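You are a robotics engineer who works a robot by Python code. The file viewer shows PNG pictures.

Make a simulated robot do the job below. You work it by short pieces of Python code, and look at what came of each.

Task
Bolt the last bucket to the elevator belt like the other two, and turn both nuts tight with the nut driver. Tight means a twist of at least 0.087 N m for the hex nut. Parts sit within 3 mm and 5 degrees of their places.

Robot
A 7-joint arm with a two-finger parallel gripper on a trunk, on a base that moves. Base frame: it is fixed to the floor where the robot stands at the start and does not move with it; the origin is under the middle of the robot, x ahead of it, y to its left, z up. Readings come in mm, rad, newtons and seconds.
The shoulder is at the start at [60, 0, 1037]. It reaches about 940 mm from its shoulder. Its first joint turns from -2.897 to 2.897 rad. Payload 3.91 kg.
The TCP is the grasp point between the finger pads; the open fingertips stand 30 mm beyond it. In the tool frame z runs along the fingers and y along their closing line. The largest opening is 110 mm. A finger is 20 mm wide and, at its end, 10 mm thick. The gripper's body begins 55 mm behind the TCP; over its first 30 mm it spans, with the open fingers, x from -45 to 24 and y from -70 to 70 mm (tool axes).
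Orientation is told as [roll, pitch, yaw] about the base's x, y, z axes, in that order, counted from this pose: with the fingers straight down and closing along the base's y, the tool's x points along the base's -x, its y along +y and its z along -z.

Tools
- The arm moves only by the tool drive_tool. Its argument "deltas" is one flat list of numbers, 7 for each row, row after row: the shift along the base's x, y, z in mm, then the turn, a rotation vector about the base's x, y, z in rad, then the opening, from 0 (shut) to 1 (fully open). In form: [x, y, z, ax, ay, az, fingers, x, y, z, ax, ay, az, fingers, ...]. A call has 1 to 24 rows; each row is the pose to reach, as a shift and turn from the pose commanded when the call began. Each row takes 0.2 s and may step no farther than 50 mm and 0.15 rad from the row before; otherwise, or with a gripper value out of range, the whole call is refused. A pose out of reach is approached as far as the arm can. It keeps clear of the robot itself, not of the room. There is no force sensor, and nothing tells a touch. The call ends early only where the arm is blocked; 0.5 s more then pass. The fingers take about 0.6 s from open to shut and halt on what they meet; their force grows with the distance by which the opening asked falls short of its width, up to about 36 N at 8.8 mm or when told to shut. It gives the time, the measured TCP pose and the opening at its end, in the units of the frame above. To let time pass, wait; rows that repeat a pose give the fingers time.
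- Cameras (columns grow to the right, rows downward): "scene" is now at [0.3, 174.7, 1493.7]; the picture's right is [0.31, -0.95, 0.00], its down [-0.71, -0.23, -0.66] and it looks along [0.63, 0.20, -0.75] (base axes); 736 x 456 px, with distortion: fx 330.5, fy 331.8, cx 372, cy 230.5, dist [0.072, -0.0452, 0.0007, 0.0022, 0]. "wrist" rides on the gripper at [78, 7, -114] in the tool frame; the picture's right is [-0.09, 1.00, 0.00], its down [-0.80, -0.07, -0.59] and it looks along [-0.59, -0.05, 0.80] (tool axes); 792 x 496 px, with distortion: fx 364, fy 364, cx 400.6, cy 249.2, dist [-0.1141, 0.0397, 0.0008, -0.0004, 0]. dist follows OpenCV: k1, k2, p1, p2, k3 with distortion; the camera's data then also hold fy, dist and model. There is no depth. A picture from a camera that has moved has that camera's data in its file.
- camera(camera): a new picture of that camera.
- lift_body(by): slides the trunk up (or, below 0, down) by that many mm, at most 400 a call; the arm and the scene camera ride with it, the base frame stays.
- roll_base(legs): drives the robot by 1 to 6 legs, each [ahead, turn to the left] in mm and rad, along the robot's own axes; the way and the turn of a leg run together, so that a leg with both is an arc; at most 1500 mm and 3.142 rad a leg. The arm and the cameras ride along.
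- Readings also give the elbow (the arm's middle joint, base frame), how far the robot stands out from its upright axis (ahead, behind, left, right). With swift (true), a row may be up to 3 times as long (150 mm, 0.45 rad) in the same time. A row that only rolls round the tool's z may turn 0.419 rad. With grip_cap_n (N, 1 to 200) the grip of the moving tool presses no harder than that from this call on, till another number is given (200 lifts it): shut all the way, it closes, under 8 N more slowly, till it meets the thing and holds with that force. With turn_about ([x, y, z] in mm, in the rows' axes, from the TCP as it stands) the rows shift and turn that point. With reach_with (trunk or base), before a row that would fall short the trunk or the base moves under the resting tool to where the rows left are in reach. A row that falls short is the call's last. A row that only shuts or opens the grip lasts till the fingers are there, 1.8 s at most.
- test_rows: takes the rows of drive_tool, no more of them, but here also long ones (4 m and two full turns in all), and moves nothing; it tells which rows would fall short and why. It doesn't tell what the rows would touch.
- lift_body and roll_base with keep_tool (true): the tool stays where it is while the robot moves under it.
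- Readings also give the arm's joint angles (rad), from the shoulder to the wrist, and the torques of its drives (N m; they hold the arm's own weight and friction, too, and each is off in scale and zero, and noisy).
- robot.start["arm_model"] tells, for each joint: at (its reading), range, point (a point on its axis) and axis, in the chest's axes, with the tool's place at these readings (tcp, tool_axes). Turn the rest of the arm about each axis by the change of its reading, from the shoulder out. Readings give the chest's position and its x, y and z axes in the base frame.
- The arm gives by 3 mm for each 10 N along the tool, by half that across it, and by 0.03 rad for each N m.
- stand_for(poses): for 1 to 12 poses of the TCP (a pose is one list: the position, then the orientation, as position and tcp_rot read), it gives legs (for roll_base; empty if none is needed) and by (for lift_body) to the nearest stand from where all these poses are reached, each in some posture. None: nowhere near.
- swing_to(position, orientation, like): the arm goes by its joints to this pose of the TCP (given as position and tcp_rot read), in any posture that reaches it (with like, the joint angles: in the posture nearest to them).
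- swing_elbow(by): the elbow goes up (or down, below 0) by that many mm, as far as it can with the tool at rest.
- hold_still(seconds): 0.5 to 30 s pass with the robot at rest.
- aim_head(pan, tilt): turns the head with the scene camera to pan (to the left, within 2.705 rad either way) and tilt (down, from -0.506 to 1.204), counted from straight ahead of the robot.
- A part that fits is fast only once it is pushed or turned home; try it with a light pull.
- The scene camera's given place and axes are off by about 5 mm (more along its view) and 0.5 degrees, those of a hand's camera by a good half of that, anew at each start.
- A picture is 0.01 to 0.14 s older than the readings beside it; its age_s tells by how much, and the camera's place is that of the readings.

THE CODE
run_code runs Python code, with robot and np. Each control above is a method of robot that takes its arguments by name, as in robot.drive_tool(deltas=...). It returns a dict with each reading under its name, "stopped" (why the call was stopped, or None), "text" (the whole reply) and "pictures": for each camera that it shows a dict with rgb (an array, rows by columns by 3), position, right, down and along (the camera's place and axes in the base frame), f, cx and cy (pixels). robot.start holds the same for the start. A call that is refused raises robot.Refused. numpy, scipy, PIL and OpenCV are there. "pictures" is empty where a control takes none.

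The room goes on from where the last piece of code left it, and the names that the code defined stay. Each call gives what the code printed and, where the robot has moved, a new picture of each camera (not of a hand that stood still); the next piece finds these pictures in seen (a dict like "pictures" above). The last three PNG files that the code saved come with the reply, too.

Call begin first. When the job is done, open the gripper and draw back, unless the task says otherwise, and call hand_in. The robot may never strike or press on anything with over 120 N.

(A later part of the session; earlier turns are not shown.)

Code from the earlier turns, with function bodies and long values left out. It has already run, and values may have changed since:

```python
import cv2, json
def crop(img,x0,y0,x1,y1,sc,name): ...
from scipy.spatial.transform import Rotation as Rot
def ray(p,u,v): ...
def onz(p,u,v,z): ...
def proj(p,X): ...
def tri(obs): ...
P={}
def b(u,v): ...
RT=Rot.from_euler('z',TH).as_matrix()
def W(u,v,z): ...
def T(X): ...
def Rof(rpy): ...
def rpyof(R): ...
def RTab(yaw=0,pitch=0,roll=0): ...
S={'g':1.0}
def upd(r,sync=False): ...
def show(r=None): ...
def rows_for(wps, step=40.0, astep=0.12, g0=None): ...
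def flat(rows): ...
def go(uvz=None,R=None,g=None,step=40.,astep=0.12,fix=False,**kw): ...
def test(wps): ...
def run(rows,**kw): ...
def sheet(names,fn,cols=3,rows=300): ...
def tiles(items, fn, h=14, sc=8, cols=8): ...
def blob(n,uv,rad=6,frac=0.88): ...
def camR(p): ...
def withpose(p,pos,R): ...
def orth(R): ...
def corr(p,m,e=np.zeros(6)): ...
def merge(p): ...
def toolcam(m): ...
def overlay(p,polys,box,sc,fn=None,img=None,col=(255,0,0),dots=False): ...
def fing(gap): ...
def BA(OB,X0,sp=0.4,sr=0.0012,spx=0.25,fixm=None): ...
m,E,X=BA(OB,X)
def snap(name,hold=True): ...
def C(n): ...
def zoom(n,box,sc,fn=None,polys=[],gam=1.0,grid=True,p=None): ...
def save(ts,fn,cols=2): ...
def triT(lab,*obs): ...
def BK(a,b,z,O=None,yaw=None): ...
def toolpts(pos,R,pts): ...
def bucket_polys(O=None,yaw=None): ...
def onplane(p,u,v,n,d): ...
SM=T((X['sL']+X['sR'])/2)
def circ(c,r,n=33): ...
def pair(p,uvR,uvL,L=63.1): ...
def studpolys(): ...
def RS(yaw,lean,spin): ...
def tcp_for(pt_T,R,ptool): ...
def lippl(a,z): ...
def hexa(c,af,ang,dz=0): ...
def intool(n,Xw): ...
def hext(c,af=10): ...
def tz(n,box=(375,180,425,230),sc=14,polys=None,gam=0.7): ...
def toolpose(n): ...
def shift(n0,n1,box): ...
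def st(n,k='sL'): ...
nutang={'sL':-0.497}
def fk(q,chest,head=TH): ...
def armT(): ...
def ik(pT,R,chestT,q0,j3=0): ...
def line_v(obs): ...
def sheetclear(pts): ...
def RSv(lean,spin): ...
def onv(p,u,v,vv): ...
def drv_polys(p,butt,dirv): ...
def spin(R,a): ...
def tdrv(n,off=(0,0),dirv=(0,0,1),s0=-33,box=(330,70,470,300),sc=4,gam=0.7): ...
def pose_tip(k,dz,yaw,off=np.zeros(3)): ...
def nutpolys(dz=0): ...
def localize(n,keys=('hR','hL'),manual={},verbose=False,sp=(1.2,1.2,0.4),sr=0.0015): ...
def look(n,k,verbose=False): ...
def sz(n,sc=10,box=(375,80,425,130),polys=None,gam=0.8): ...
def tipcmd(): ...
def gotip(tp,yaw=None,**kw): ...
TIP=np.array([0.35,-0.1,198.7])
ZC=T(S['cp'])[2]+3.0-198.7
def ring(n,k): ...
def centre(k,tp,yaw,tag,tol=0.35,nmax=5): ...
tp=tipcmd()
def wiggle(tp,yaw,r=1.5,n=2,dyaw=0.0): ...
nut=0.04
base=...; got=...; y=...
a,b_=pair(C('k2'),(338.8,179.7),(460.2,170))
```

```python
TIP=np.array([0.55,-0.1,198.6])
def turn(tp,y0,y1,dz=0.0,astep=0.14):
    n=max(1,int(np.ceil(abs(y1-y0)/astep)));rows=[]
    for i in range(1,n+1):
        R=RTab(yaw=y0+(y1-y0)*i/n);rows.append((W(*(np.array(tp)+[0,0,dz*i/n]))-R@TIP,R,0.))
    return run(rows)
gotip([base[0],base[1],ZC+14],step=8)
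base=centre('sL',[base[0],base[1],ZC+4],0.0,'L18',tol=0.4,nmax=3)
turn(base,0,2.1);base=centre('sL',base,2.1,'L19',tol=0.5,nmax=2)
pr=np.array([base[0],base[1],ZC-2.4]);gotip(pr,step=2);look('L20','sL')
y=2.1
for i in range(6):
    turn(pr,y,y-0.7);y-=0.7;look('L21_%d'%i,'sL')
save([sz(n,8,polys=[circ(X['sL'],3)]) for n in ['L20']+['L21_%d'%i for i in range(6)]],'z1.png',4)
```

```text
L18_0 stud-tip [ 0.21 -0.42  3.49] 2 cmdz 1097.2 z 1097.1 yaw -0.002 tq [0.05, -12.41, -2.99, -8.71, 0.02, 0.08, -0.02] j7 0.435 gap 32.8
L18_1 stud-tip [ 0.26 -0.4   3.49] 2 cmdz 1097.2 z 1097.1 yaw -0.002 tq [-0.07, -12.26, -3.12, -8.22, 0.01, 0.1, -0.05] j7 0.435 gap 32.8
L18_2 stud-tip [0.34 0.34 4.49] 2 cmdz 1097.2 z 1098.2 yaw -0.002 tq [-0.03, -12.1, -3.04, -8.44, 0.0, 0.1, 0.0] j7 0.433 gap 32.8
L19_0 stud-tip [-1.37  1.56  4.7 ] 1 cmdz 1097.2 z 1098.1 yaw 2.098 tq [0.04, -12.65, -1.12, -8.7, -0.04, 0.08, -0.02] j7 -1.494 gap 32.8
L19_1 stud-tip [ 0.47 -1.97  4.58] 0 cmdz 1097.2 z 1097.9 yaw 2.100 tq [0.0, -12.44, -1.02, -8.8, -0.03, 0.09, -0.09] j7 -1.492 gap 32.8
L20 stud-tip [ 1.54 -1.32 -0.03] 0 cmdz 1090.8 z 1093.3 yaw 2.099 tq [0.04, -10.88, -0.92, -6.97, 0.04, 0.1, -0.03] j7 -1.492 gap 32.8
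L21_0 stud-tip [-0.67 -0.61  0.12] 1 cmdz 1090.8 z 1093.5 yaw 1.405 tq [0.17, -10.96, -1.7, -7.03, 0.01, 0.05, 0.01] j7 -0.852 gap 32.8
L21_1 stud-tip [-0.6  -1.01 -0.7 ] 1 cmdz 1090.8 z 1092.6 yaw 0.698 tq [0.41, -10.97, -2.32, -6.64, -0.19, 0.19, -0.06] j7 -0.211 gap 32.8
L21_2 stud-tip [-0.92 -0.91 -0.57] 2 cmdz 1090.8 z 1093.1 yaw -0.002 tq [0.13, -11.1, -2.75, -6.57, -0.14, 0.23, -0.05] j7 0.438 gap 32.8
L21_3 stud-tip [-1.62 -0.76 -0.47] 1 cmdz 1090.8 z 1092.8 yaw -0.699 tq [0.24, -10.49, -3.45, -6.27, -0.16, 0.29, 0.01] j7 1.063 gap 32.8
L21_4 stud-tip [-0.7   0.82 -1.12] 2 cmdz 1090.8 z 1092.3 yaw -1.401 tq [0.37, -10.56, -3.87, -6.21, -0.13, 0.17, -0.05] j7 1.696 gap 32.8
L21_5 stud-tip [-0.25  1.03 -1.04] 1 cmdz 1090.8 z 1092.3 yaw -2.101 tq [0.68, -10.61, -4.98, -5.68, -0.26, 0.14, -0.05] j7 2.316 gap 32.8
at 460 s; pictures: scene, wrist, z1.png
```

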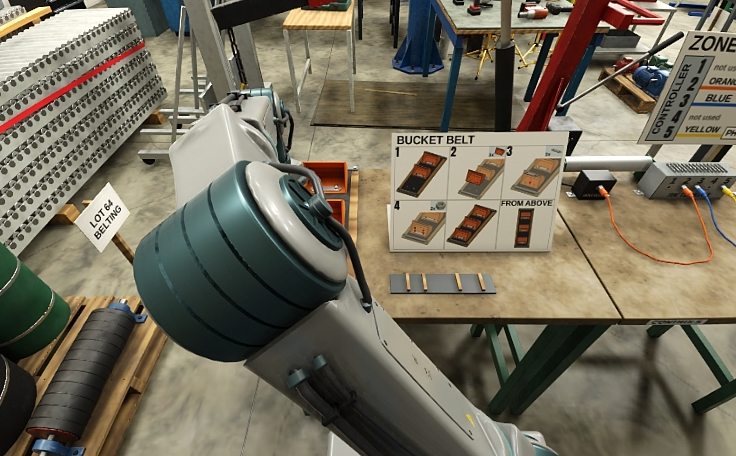

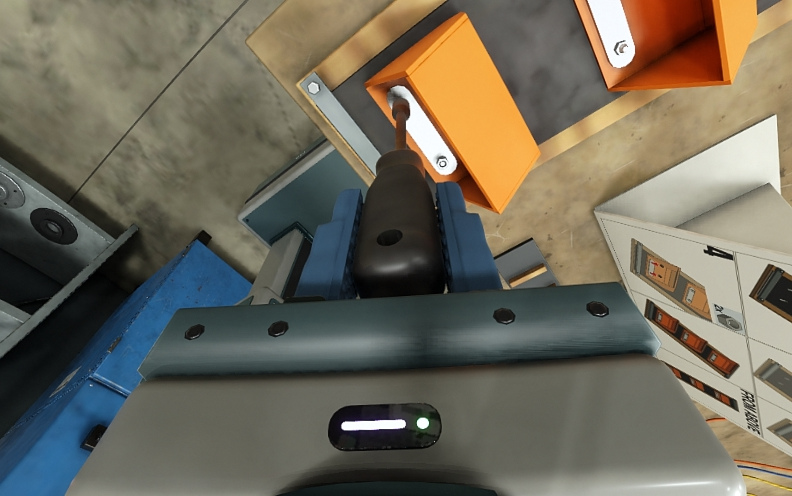

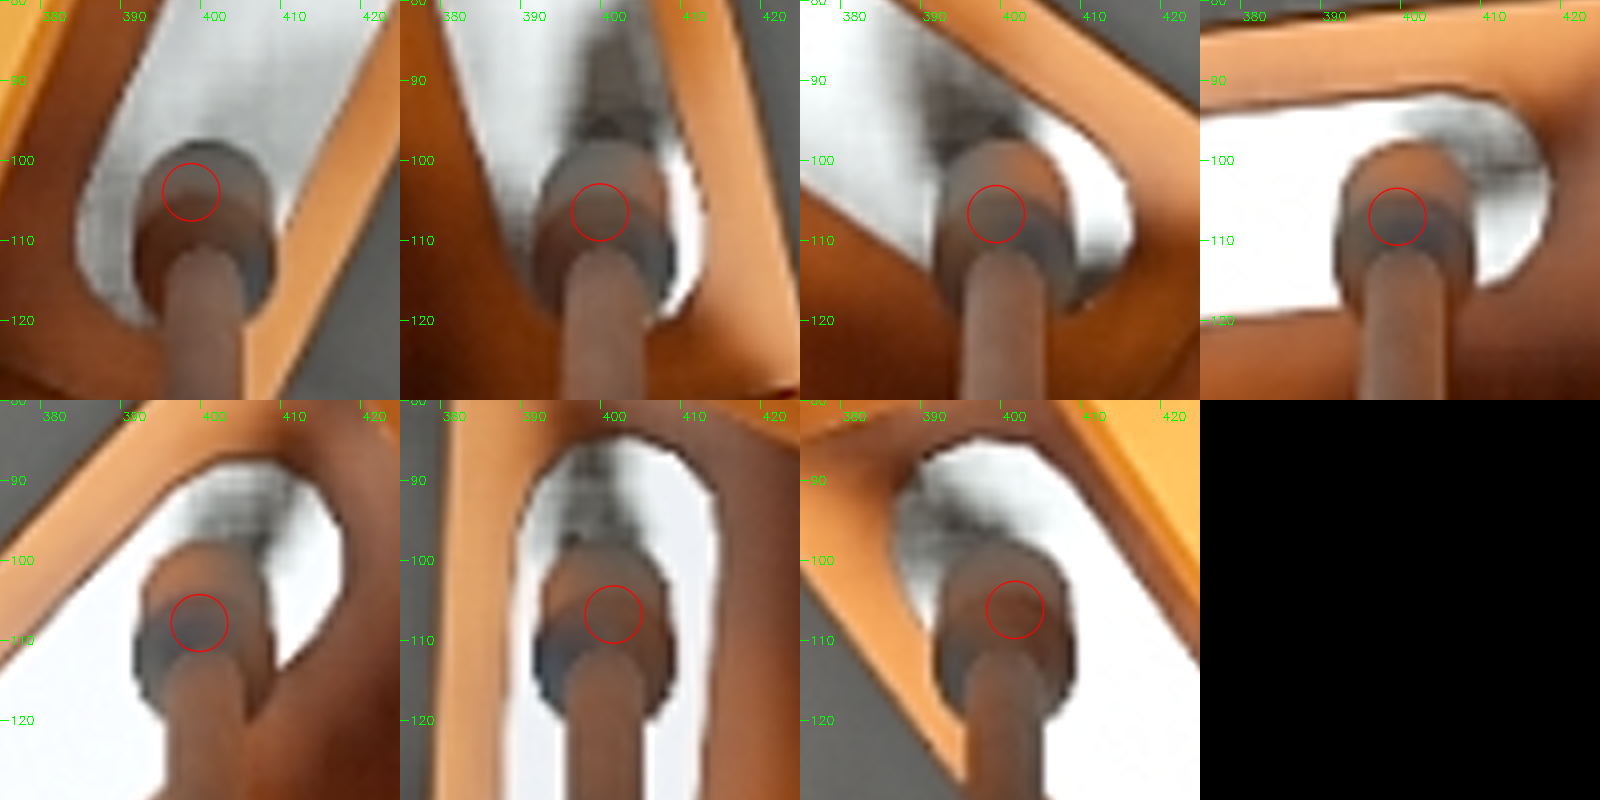

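```python
def rd():
    upd(robot.hold_still(seconds=0.5));r=S['r'];return r['joint torques'],T(S['pos'])[2]
def stroke(k,xy,ztouch,y0,y1,tag,step=0.35,lim=0.12,press=2.4,pitch=1.0):
    pr=np.array([xy[0],xy[1],ztouch-press]);gotip(pr,y0,step=2);tq,z=rd();log=[(round(y0,2),round(z,1),tq[3],tq[6])]
    y=y0;hit=False
    while y>y1+1e-6:
        dy=min(step,y-y1);dz=-pitch*dy/(2*np.pi)
        r=turn(pr,y,y-dy,dz);pr=pr+[0,0,dz];y-=dy;tq=r['joint torques'];z=T(S['pos'])[2]
        log.append((round(y,2),round(z,1),tq[3],tq[6]))
        if r['stopped'] or abs(tq[6]+0.04)>lim: hit=True;break
    print(tag,' | '.join('%.2f %.1f %.1f %.2f'%l for l in log));return y,hit,pr
go(g=0,grip_cap_n=20)
nut=0.04-4.2;yc=-2.1
zt_=ZC-1.0
for j,rel in enumerate([0.155,0.70]):
    tp=tipcmd();gotip([tp[0],tp[1],ZC+5],step=3)
    turn([tp[0],tp[1],ZC+5],yc,0);base=centre('sL',[tp[0],tp[1],ZC+4],0.0,'L22_%d'%j,tol=0.5,nmax=3)
    y0=nut+rel;y0-=np.pi/3*np.floor((y0-1.2)/(np.pi/3))
    turn(base,0,y0)
    yc,hit,pr=stroke('sL',base,zt_,y0,-2.1,'S%d'%j);nut-=y0-yc;zt_-=(y0-yc)/(2*np.pi)
    if hit:break
print(nut,zt_-ZC)
```

```text
L22_0_0 stud-tip [-1.48  0.91  5.01] 2 cmdz 1097.2 z 1098.8 yaw -0.002 tq [-0.03, -12.15, -2.89, -8.65, 0.02, 0.11, -0.03] j7 0.442 gap 32.8
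L22_0_1 stud-tip [-0.26 -0.11  3.4 ] 2 cmdz 1097.2 z 1097.1 yaw -0.002 tq [0.16, -12.37, -2.83, -8.19, -0.01, 0.12, -0.02] j7 0.442 gap 32.8
S0 1.23 1093.2 -7.2 -0.01 | 0.88 1093.2 -7.3 -0.04 | 0.53 1093.1 -5.9 0.01 | 0.18 1092.0 -5.6 -0.05 | -0.17 1091.9 -6.6 -0.04 | -0.52 1091.9 -6.9 0.01 | -0.87 1091.8 -5.9 -0.06 | -1.22 1091.8 -6.1 -0.05 | -1.57 1091.6 -5.7 -0.02 | -1.92 1091.6 -5.2 0.02 | -2.10 1091.6 -6.5 -0.03
L22_1_0 stud-tip [-0.36  0.05  3.62] 2 cmdz 1097.2 z 1097.4 yaw -0.002 tq [0.08, -12.53, -2.84, -8.34, 0.0, 0.09, -0.03] j7 0.443 gap 32.6
S1 1.59 1093.2 -6.7 -0.05 | 1.24 1093.2 -7.3 -0.07 | 0.89 1091.2 -6.8 0.00 | 0.54 1092.0 -6.2 -0.05 | 0.19 1091.4 -6.6 -0.01 | -0.16 1091.4 -6.7 -0.05 | -0.51 1091.3 -6.1 -0.04 | -0.86 1091.3 -6.0 -0.06 | -1.21 1090.7 -5.8 -0.03 | -1.56 1090.7 -6.0 -0.05 | -1.91 1087.5 -7.5 -0.02 | -2.10 1087.9 -7.0 -0.07
-11.177580409572782 -2.1168826107283394
at 501 s; pictures: scene, wrist
```

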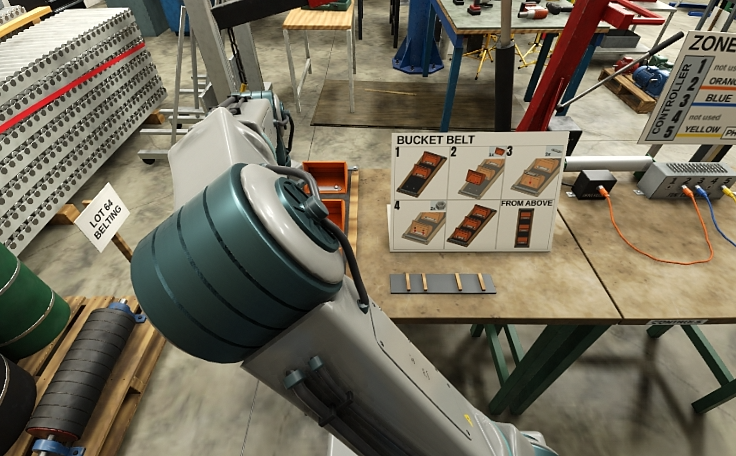

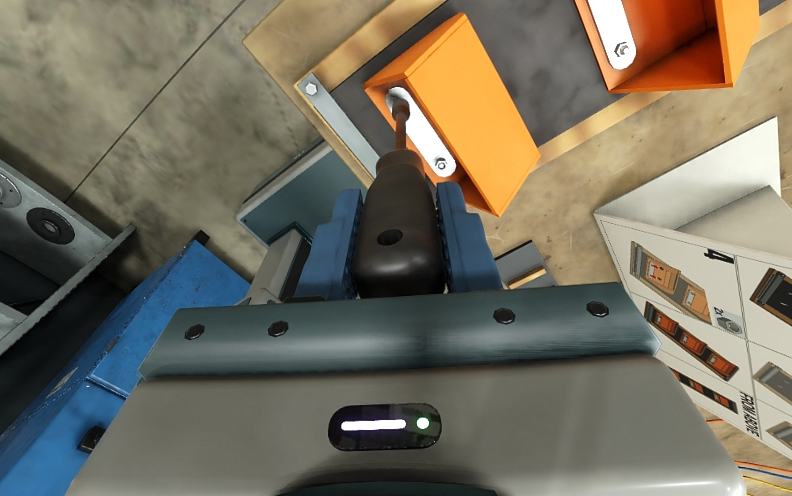

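```python
d=look('L23','sL',True);print(ring('L23','sR')[0]-proj(C('L23'),X['sR'])[0])
tp=tipcmd()
for i,dz in enumerate([1.5,3,4.5,6]):
    gotip(tp-[0,0,dz]);d=look('L24_%d'%i,'sL')
    if S['r']['joint torques'][3]>-6.0: break
save([sz('L21_5',14,polys=[circ(X['sL'],3)]),sz('L24_%d'%i,14,polys=[circ(X['sL'],3)])],'z1.png')
save([tdrv('e14',box=(340,140,460,300),sc=5,gam=0.5),tdrv('L23',box=(340,140,460,300),sc=5,gam=0.5)],'z2.png')
```

```text
L23 used {'hL': [0.05, -0.0]} e [ 1.335 -0.218 -0.023 -0.    -0.     0.   ]
L23 stud-tip [-0.25 -0.09 -5.59] 1 cmdz 1088.6 z 1087.7 yaw -2.098 tq [0.33, -11.49, -5.4, -7.08, -0.14, 0.09, -0.04] j7 2.307 gap 32.6
[0.333 0.5  ]
L24_0 stud-tip [-0.34 -0.15 -7.28] 1 cmdz 1087.1 z 1086.0 yaw -2.098 tq [0.3, -11.82, -5.24, -7.21, -0.03, 0.11, 0.0] j7 2.307 gap 32.6
L24_1 stud-tip [-0.55 -0.53 -8.1 ] 1 cmdz 1085.6 z 1085.2 yaw -2.098 tq [0.23, -11.86, -5.61, -7.36, -0.07, 0.09, -0.07] j7 2.306 gap 32.6
L24_2 stud-tip [-0.17 -0.04 -9.91] 1 cmdz 1084.1 z 1083.4 yaw -2.099 tq [-0.13, -11.23, -4.95, -5.96, 0.0, 0.18, -0.01] j7 2.307 gap 32.6
at 505 s; pictures: scene, wrist, z1.png, z2.png
```

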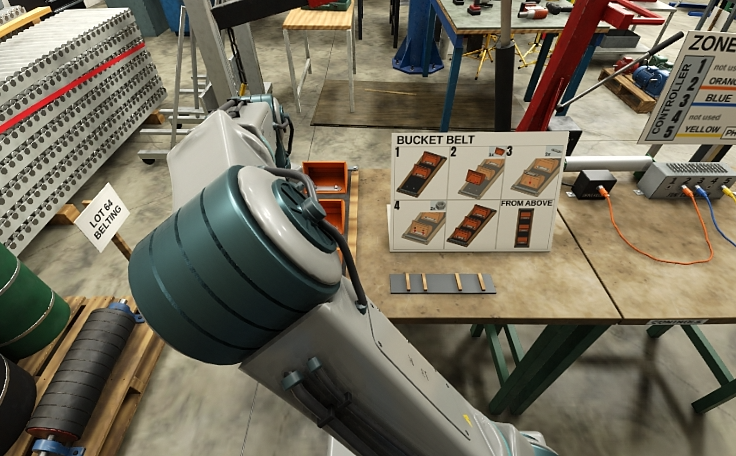

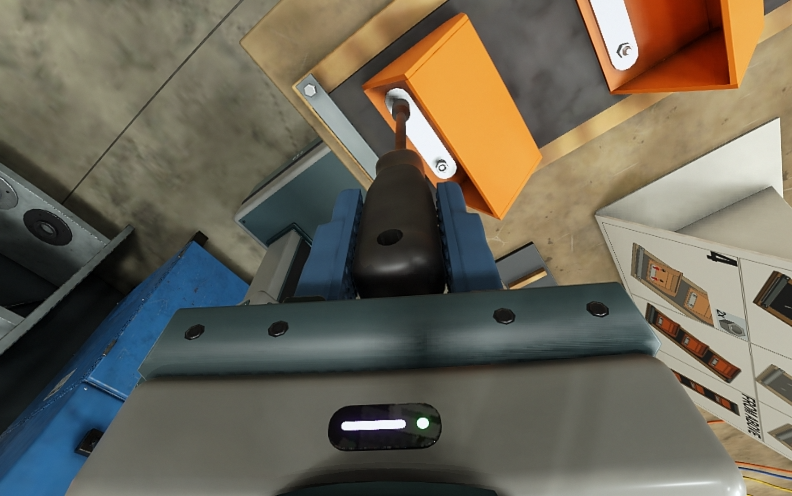

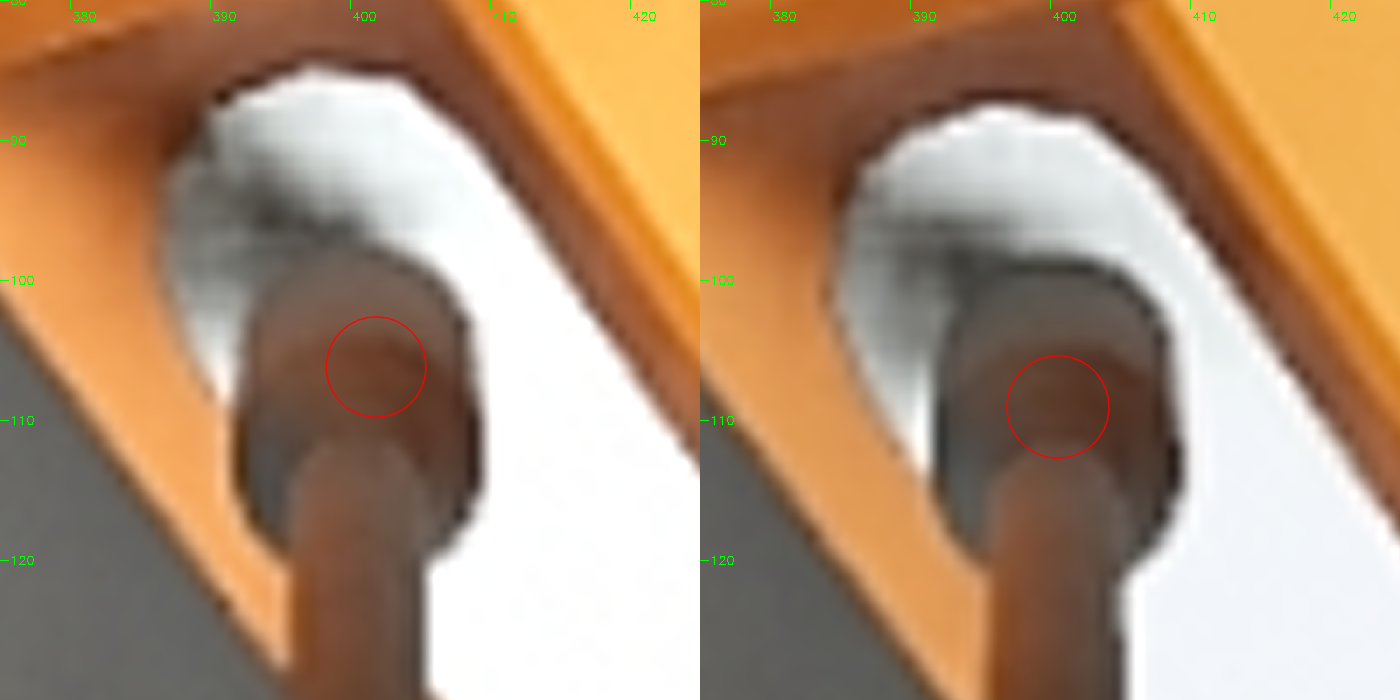

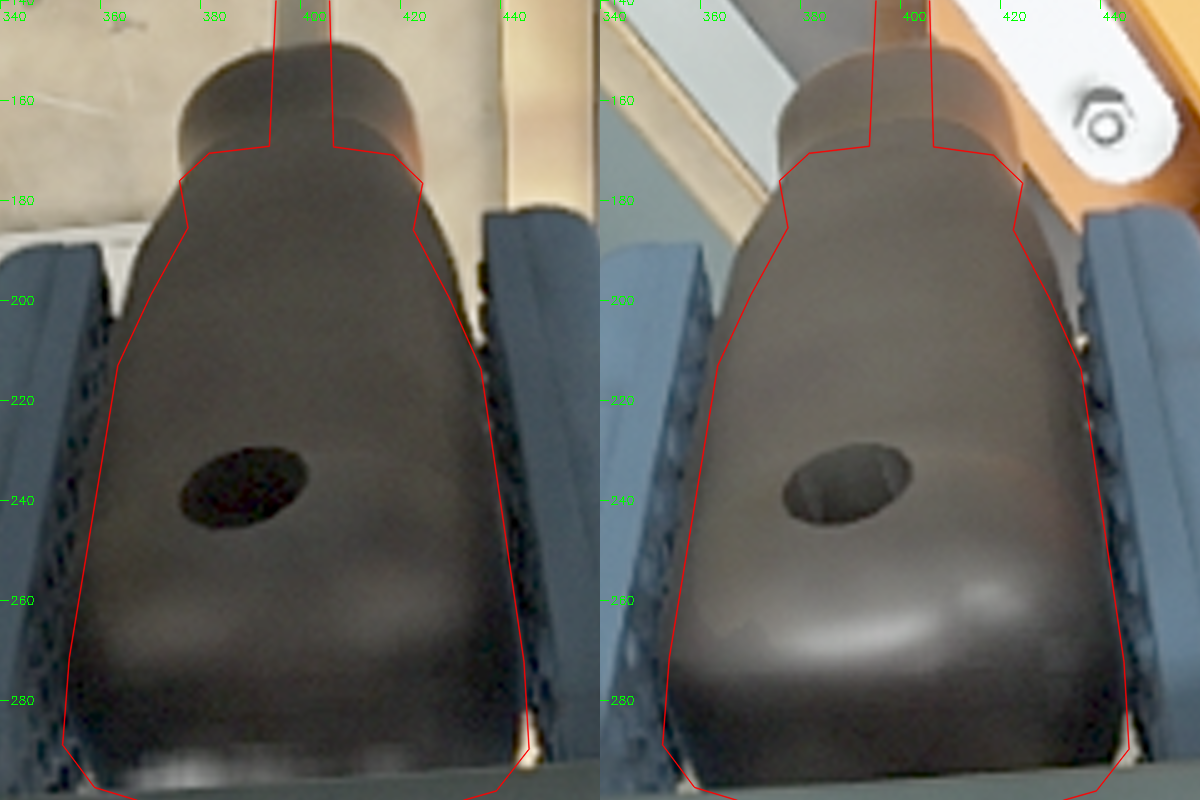

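```python
TIP=np.array([0.15,-0.2,198.6])
tp=tipcmd();print(tp)
gotip([tp[0],tp[1],ZC+6],step=2.5);turn([tp[0],tp[1],ZC+6],-2.1,0)
gotip([tp[0]+6,tp[1],ZC+30],0.0,step=8);d=look('L25','sL')
def rect(n,k,dz,half=9,sc=24,ang=None,gam=1.5):
    p=C(n);c=T(X[k])+[0,0,dz];g=(np.arange(2*half*sc)/sc-half)
    U,V=np.meshgrid(-g,-g,indexing='ij');pts=np.stack([c[0]+U,c[1]+V,np.full_like(U,c[2])],-1).reshape(-1,3)@RT.T
    uv=proj(p,pts).astype(np.float32).reshape(len(g),len(g),2)
    t=cv2.remap(p['rgb'],uv[...,0],uv[...,1],cv2.INTER_CUBIC);t=(255*(t/255.)**gam).astype(np.uint8)
    if ang is not None:
        h=hexa(np.zeros(3),10,ang)@RT;px=np.stack([(half-h[:,1])*sc,(half-h[:,0])*sc],1)
        cv2.polylines(t,[(px*16).astype(np.int32)],False,(255,0,0),1,cv2.LINE_AA,4)
    return t
save([rect('L25','sL',-2.3),rect('L25','sL',-2.3,ang=nut),rect('L25','sR',-0.2),rect('L25','sR',-0.2,ang=nutang['sR'])],'z1.png',4)
print(nut%(np.pi/3))
```

```text
[604.659 318.913 885.544]
L25 stud-tip [ 6.08  0.45 28.49] 2 cmdz 1123.2 z 1122.1 yaw -0.002 tq [-0.04, -12.55, -2.87, -8.32, -0.01, 0.12, -0.03] j7 0.445 gap 32.6
0.3415926535897922
at 511 s; pictures: scene, wrist, z1.png
```

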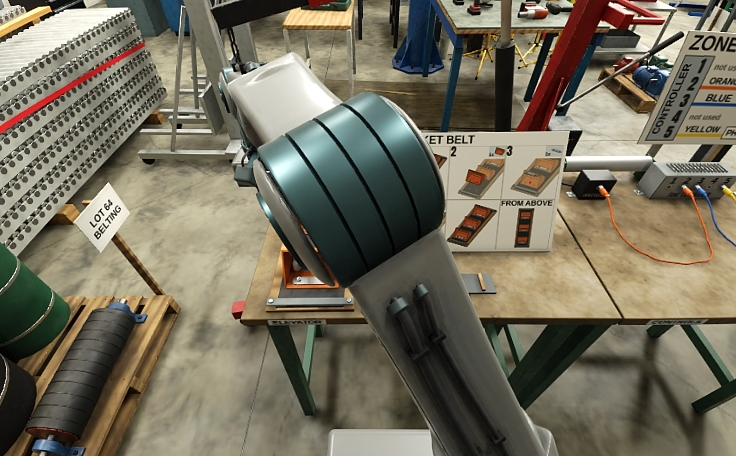

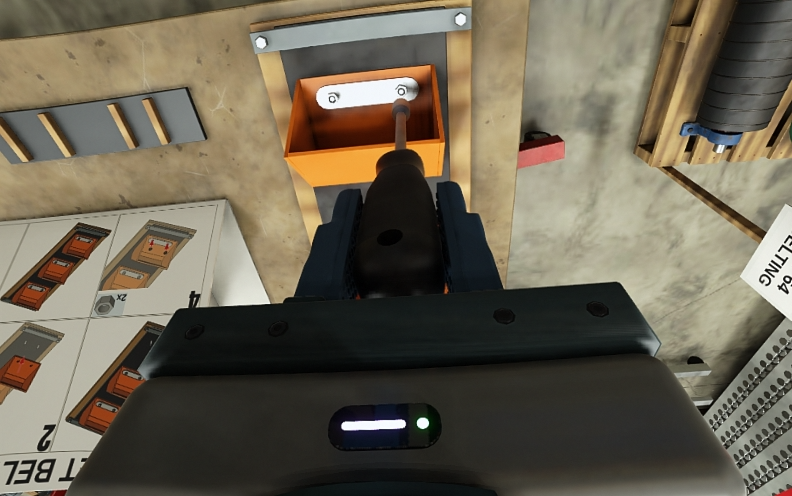

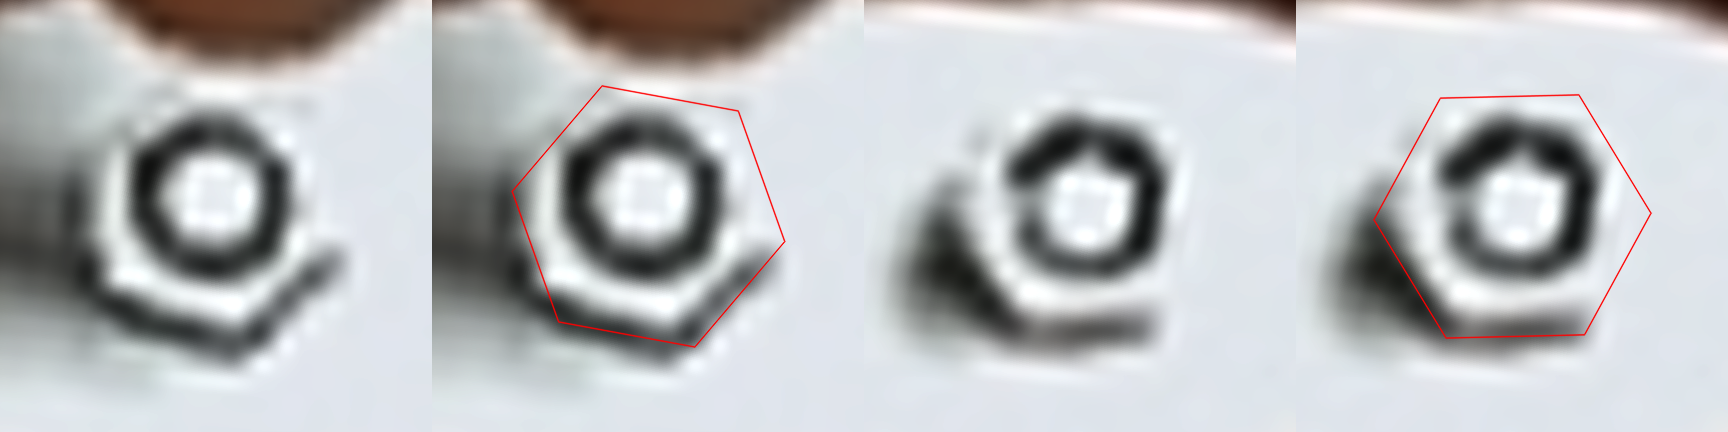

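```python
REL=0.86;nut=0.21
OTH={'sL':'sR','sR':'sL'}
def look(n,k,verbose=False,quiet=False):
    snap(n);o=localize(n);man={}
    if k=='sL' or S.get('useL'):
        try:
            uv0=proj(C(n),X[OTH[k]])[0]
            if 10<uv0[0]<780 and 10<uv0[1]<290:
                uv,sc_=ring(n,OTH[k])
                if sc_>0.6: man[OTH[k]]=uv
        except Exception as e: print(e)
    o=localize(n,manual=man,verbose=verbose);d=intool(n,X[k])-TIP;r=S['r']
    if not quiet: print(n,'d',d.round(2),list(o),'cmdz %.1f z %.1f yaw %.3f'%(T(S['cp'])[2],P[n]['tp'][2],rpyof(RT.T@S['R'])[2]),'tq',[r['joint torques'][i] for i in (1,3,6)],'j7',r['joint angles'][6],'gap',r['finger_gap'])
    return d
def spiral(tp,yaw,r0,r1,n=3,ph=0.):
    rows=[];N_=8*n-1;R=RTab(yaw=yaw)
    for i in range(N_):
        rr=r0+(r1-r0)*i/(N_-1);a=ph+i*np.pi/4
        rows.append((W(*(np.array(tp)+[rr*np.cos(a),rr*np.sin(a),0]))-R@TIP,R,0.))
    rows.append((W(*tp)-R@TIP,R,0.));return run(rows)
def enter(k,xy,top,y0,tag,tries=3):
    # top: height of the nut's top over the stud's tip (<=0)
    base=centre(k,[xy[0],xy[1],ZC+2.5],y0,tag+'c',tol=0.4,nmax=4)
    pr=np.array([base[0],base[1],ZC+top-2.3]);gotip(pr,step=1.5);d=look(tag+'p',k)
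    for t in range(tries+1):
        if d[2]<top-1.7: 
            pr[2]=ZC-8.2;gotip(pr,step=1.5);d=look(tag+'in',k);return d[2]<-7,pr
        if t==tries: break
        pr[:2]+=T(S['cR']@[d[0],d[1],0])[:2]*0.7
        spiral(pr,y0,1.0+0.5*t,2.6+0.5*t,ph=t*2.0);d=look(tag+'s%d'%t,k)
    return False,pr
def yaw_for(nut,lo):
    y=nut+REL;return y-np.pi/3*np.floor((y-lo)/(np.pi/3))
xy=np.array([604.7,318.7]);y0=yaw_for(nut,1.7);print(y0)
gotip([xy[0],xy[1],ZC+5],step=8);turn([xy[0],xy[1],ZC+5],0,y0)
ok,pr=enter('sL',xy,-2.1,y0,'M1');print(ok)
```

```text
2.1171975511965977
M1c_0 d [-0.74  0.02  1.09] ['sR'] cmdz 1095.7 z 1094.4 yaw 2.114 tq [-12.82, -8.89, -0.04] j7 -1.515 gap 32.6
M1c_1 d [-0.74  0.03  1.09] ['sR'] cmdz 1095.7 z 1094.4 yaw 2.114 tq [-12.5, -8.6, -0.04] j7 -1.515 gap 32.6
M1c_2 d [0.36 0.64 1.27] ['sR'] cmdz 1095.7 z 1094.6 yaw 2.114 tq [-12.82, -8.73, -0.05] j7 -1.513 gap 32.6
M1c_3 d [ 0.09 -0.39  1.06] ['sR'] cmdz 1095.7 z 1094.4 yaw 2.114 tq [-12.32, -8.55, -0.07] j7 -1.513 gap 32.6
M1p d [-0.43 -0.46 -2.08] ['sR'] cmdz 1088.8 z 1091.2 yaw 2.114 tq [-9.88, -5.7, -0.03] j7 -1.513 gap 32.6
M1s0 d [ 0.52 -0.22 -2.32] ['sR'] cmdz 1088.8 z 1091.0 yaw 2.116 tq [-9.98, -5.85, -0.07] j7 -1.522 gap 32.6
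M1s1 d [-0.22 -0.49 -1.85] ['sR'] cmdz 1088.8 z 1091.5 yaw 2.117 tq [-9.88, -6.2, -0.03] j7 -1.52 gap 32.6
M1s2 d [ 1.04  0.49 -2.1 ] ['sR'] cmdz 1088.8 z 1091.2 yaw 2.119 tq [-9.91, -5.97, -0.05] j7 -1.518 gap 32.5
False
at 538 s; pictures: scene, wrist
```

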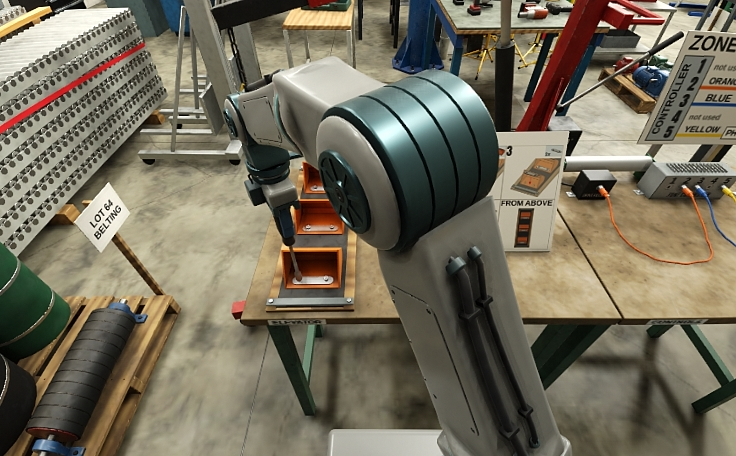

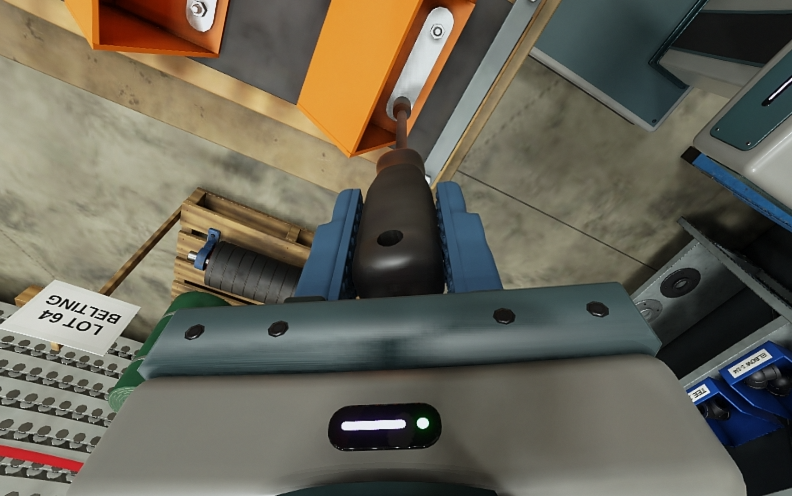

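```python
go(g=0,grip_cap_n=30)
def stroke(k,pr,y0,y1,tag,step=0.35,lim=0.10):
    pr=np.array(pr,float);y=y0;hit=False;log=[];inn=False
    while y>y1+1e-6:
        dy=min(step,y-y1);dz=-dy/(2*np.pi) if pr[2]>ZC-6.5 else 0
        r=turn(pr,y,y-dy,dz);pr=pr+[0,0,dz];y-=dy;tq=r['joint torques'];z=T(S['pos'])[2]
        log.append((y,z,tq[3],tq[6]))
        if r['stopped'] or abs(tq[6]+0.04)>lim: hit=True;break
    print(tag,' | '.join('%.2f %.1f %.1f %.2f'%l for l in log));return y,hit,pr
pr=tipcmd();pr[:2]=[604.7,318.6]
yc,hit,pr=stroke('sL',pr,y0,-2.1,'S2');d=look('M2','sL')
save([tdrv('e14',box=(375,85,425,135),sc=12),tdrv('M2',box=(375,85,425,135),sc=12)],'z1.png')
```

```text
S2 1.77 1090.8 -5.4 -0.02 | 1.42 1090.9 -5.6 -0.04 | 1.07 1091.3 -5.4 -0.07 | 0.72 1091.2 -6.4 -0.06 | 0.37 1089.9 -4.9 0.00 | 0.02 1091.4 -5.2 -0.05 | -0.33 1091.3 -5.2 -0.07 | -0.68 1091.2 -4.5 -0.01 | -1.03 1091.2 -4.8 0.05 | -1.38 1091.1 -4.4 -0.07 | -1.73 1090.5 -4.4 -0.03 | -2.08 1090.4 -4.0 -0.06 | -2.10 1090.4 -4.5 0.02
M2 d [ 0.28  0.13 -2.8 ] ['hL', 'sR'] cmdz 1088.1 z 1090.9 yaw -2.095 tq [-9.29, -4.47, 0.0] j7 2.297 gap 32.8
at 552 s; pictures: scene, wrist, z1.png
```

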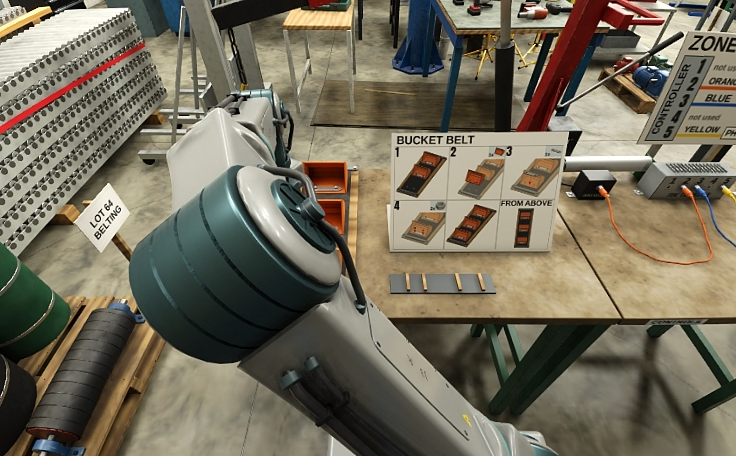

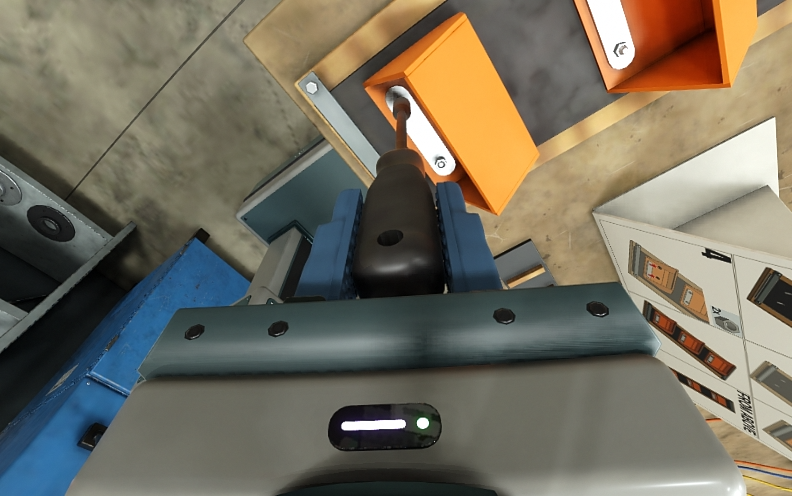

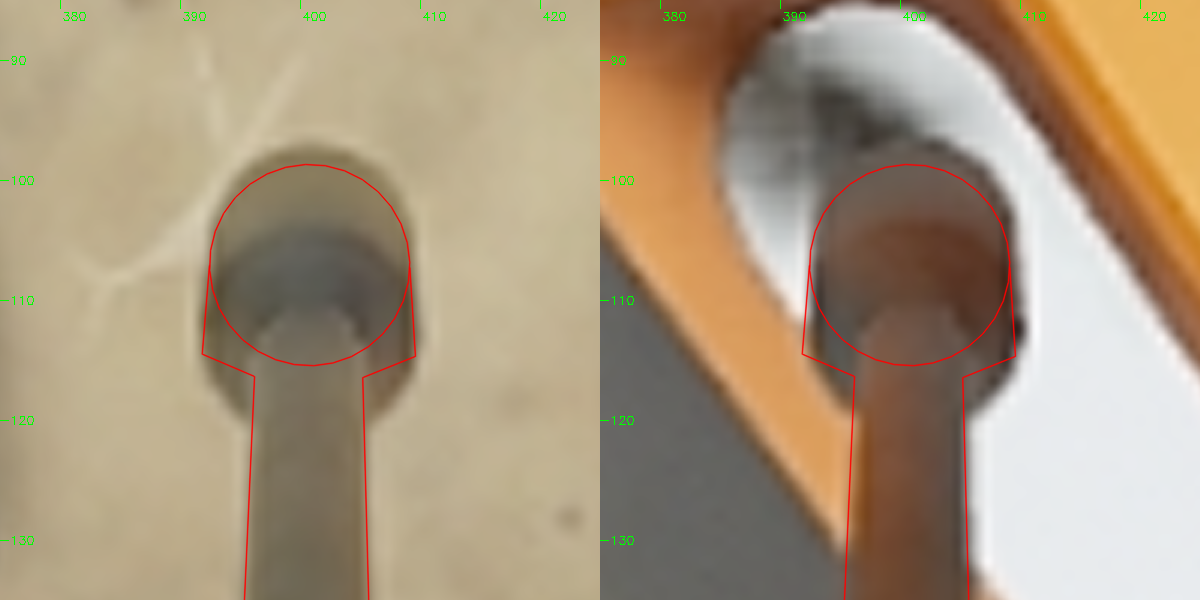

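```python
nut=0.21-4.21
def tilted(yaw,ang,al):
    d=np.array([np.cos(ang),np.sin(ang),0.]);ax=RT@np.cross([0,0,1.],d)
    return Rot.from_rotvec(ax*al).as_matrix()@RTab(yaw=yaw),d   # handle leans toward d, so the rim is low on side d
def tiprow(tp,R): return (W(*tp)-R@TIP,R,0.)
def hook(k,xy,top,y0,tag,al=0.085,out=1.3,drag=3.0,press=1.6,side=0):
    ang=y0-REL+2*np.pi/3+side*np.pi
    R,dv_=tilted(y0,ang,al)
    tp=np.array([xy[0],xy[1],ZC+3.0])
    for i in range(4):
        run(rows_for([tiprow(tp,R)],step=10,astep=0.05));d=look('%sc%d'%(tag,i),k,quiet=True)
        tpw,Rt=toolpose('%sc%d'%(tag,i));err=T(X[k]-tpw-Rt@TIP)+dv_*out;err[2]=0
        if np.linalg.norm(err)<0.45 or i==3: break
        tp=tp+err*0.75
    print('centred',i,err.round(2))
    pr=np.array([tp[0],tp[1],ZC+top-press-0.4])
    run(rows_for([tiprow(pr,R)],step=1.5));look(tag+'p',k)
    p2=pr-dv_*(out+drag)
    run(rows_for([tiprow(p2,R)],step=0.7));look(tag+'d',k)
    run([tiprow(p2-[0,0,0.1*i],tilted(y0,ang,al*(1-i/8))[0]) for i in range(1,9)]);d=look(tag+'u',k)
    p3=pr-dv_*out-[0,0,0.8];run(rows_for([tiprow(p3,RTab(yaw=y0))],step=1.0));d=look(tag+'r',k)
    if d[2]<top-1.5:
        p3[2]=ZC-8.2;gotip(p3,step=1.5);d=look(tag+'in',k);return d[2]<-7,p3
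    return False,p3
def backto(xy,yc,y0):
    tp=tipcmd();gotip([tp[0],tp[1],ZC+4],step=2.5);turn([xy[0],xy[1],ZC+4],yc,y0)
y0=yaw_for(nut,1.6);print(y0)
backto(xy,yc,y0)
ok,pr=hook('sL',xy,-2.8,y0,'M3');print(ok)
```

```text
2.095987755982988
centred 1 [-0.38  0.06  0.  ]
M3p d [-0.14 -1.17 -2.45] ['sR'] cmdz 1087.6 z 1089.9 yaw 2.099 tq [-8.17, -5.02, -0.01] j7 -1.45 gap 32.8
M3d d [ 0.03 -0.55 -2.64] ['sR'] cmdz 1087.6 z 1090.0 yaw 2.098 tq [-8.6, -5.69, -0.05] j7 -1.463 gap 32.8
M3u d [-0.19  0.21 -2.2 ] ['sR'] cmdz 1087.6 z 1091.1 yaw 2.097 tq [-9.38, -5.95, 0.01] j7 -1.511 gap 32.8
M3r d [-0.11  0.26 -2.1 ] ['sR'] cmdz 1087.6 z 1091.2 yaw 2.098 tq [-9.13, -5.3, 0.03] j7 -1.506 gap 32.8
False
at 570 s; pictures: scene, wrist
```

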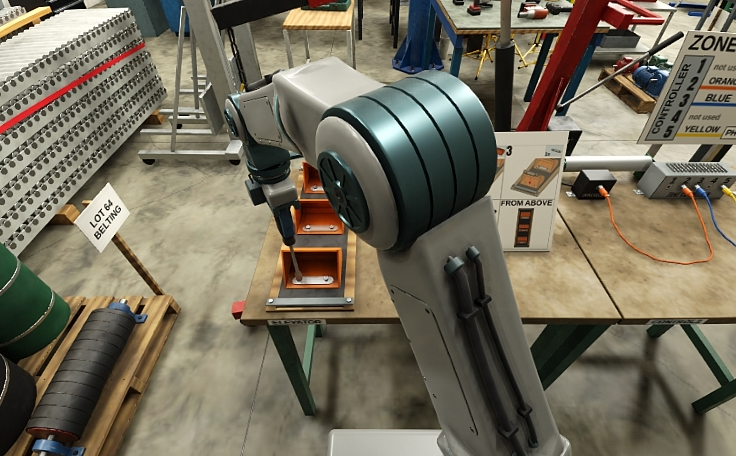

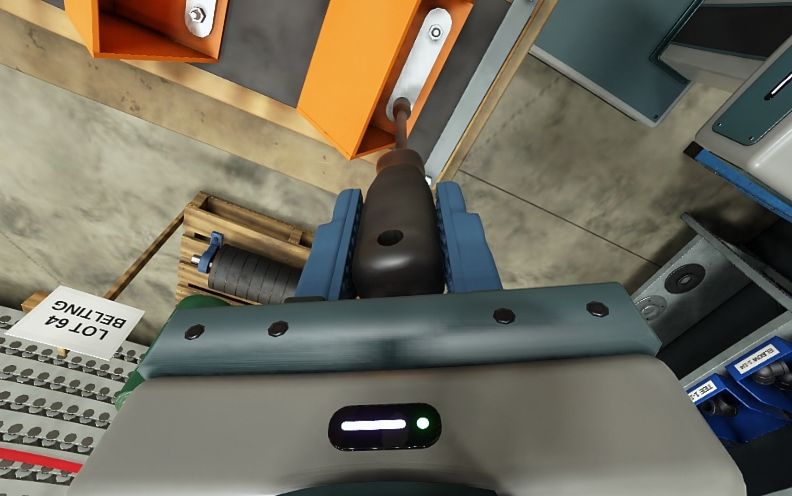

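```python
backto(xy,y0,0.0)
gotip([xy[0]+6,xy[1],ZC+30],0.0,step=8);d=look('M4','sL')
def sideview(n):
    gotip([570,286,ZC+35],0.0,step=10)
    R=RTab(pitch=-0.75);go(np.array([570,286,ZC+22])-T(R@TIP),R,astep=0.1);snap(n);localize(n)
    pl=[circ(X[k]+[0,0,dz],r) for k in ('sL','sR') for dz,r in [(0,2)]]
    return zoom(n,(350,95,450,145),14,polys=pl,gam=0.8)
t1=sideview('M5');show()
save([t1],'z1.png',1);save([rect('M4','sL',-2.3),rect('M4','sL',-2.3,ang=nut)],'z2.png')
```

```text
M4 d [ 5.73  0.6  27.91] ['hR', 'hL', 'sR'] cmdz 1123.2 z 1121.9 yaw 0.004 tq [-11.84, -8.34, -0.03] j7 0.433 gap 32.8
T [ 434.1  286.  1060. ] rpyT [-0.008 -0.748  0.011] gap 32.8 stop None t 580.7
  q [-1.688, 0.038, -0.492, 2.398, -1.127, 0.757, 2.065] tq [0.17, -5.24, -0.73, -7.23, -0.45, 0.38, -0.07] elbowT [ 195.   50. 1449.] chest [110.2, 55.1, 1071.3]
at 581 s; pictures: scene, wrist, z1.png, z2.png
```

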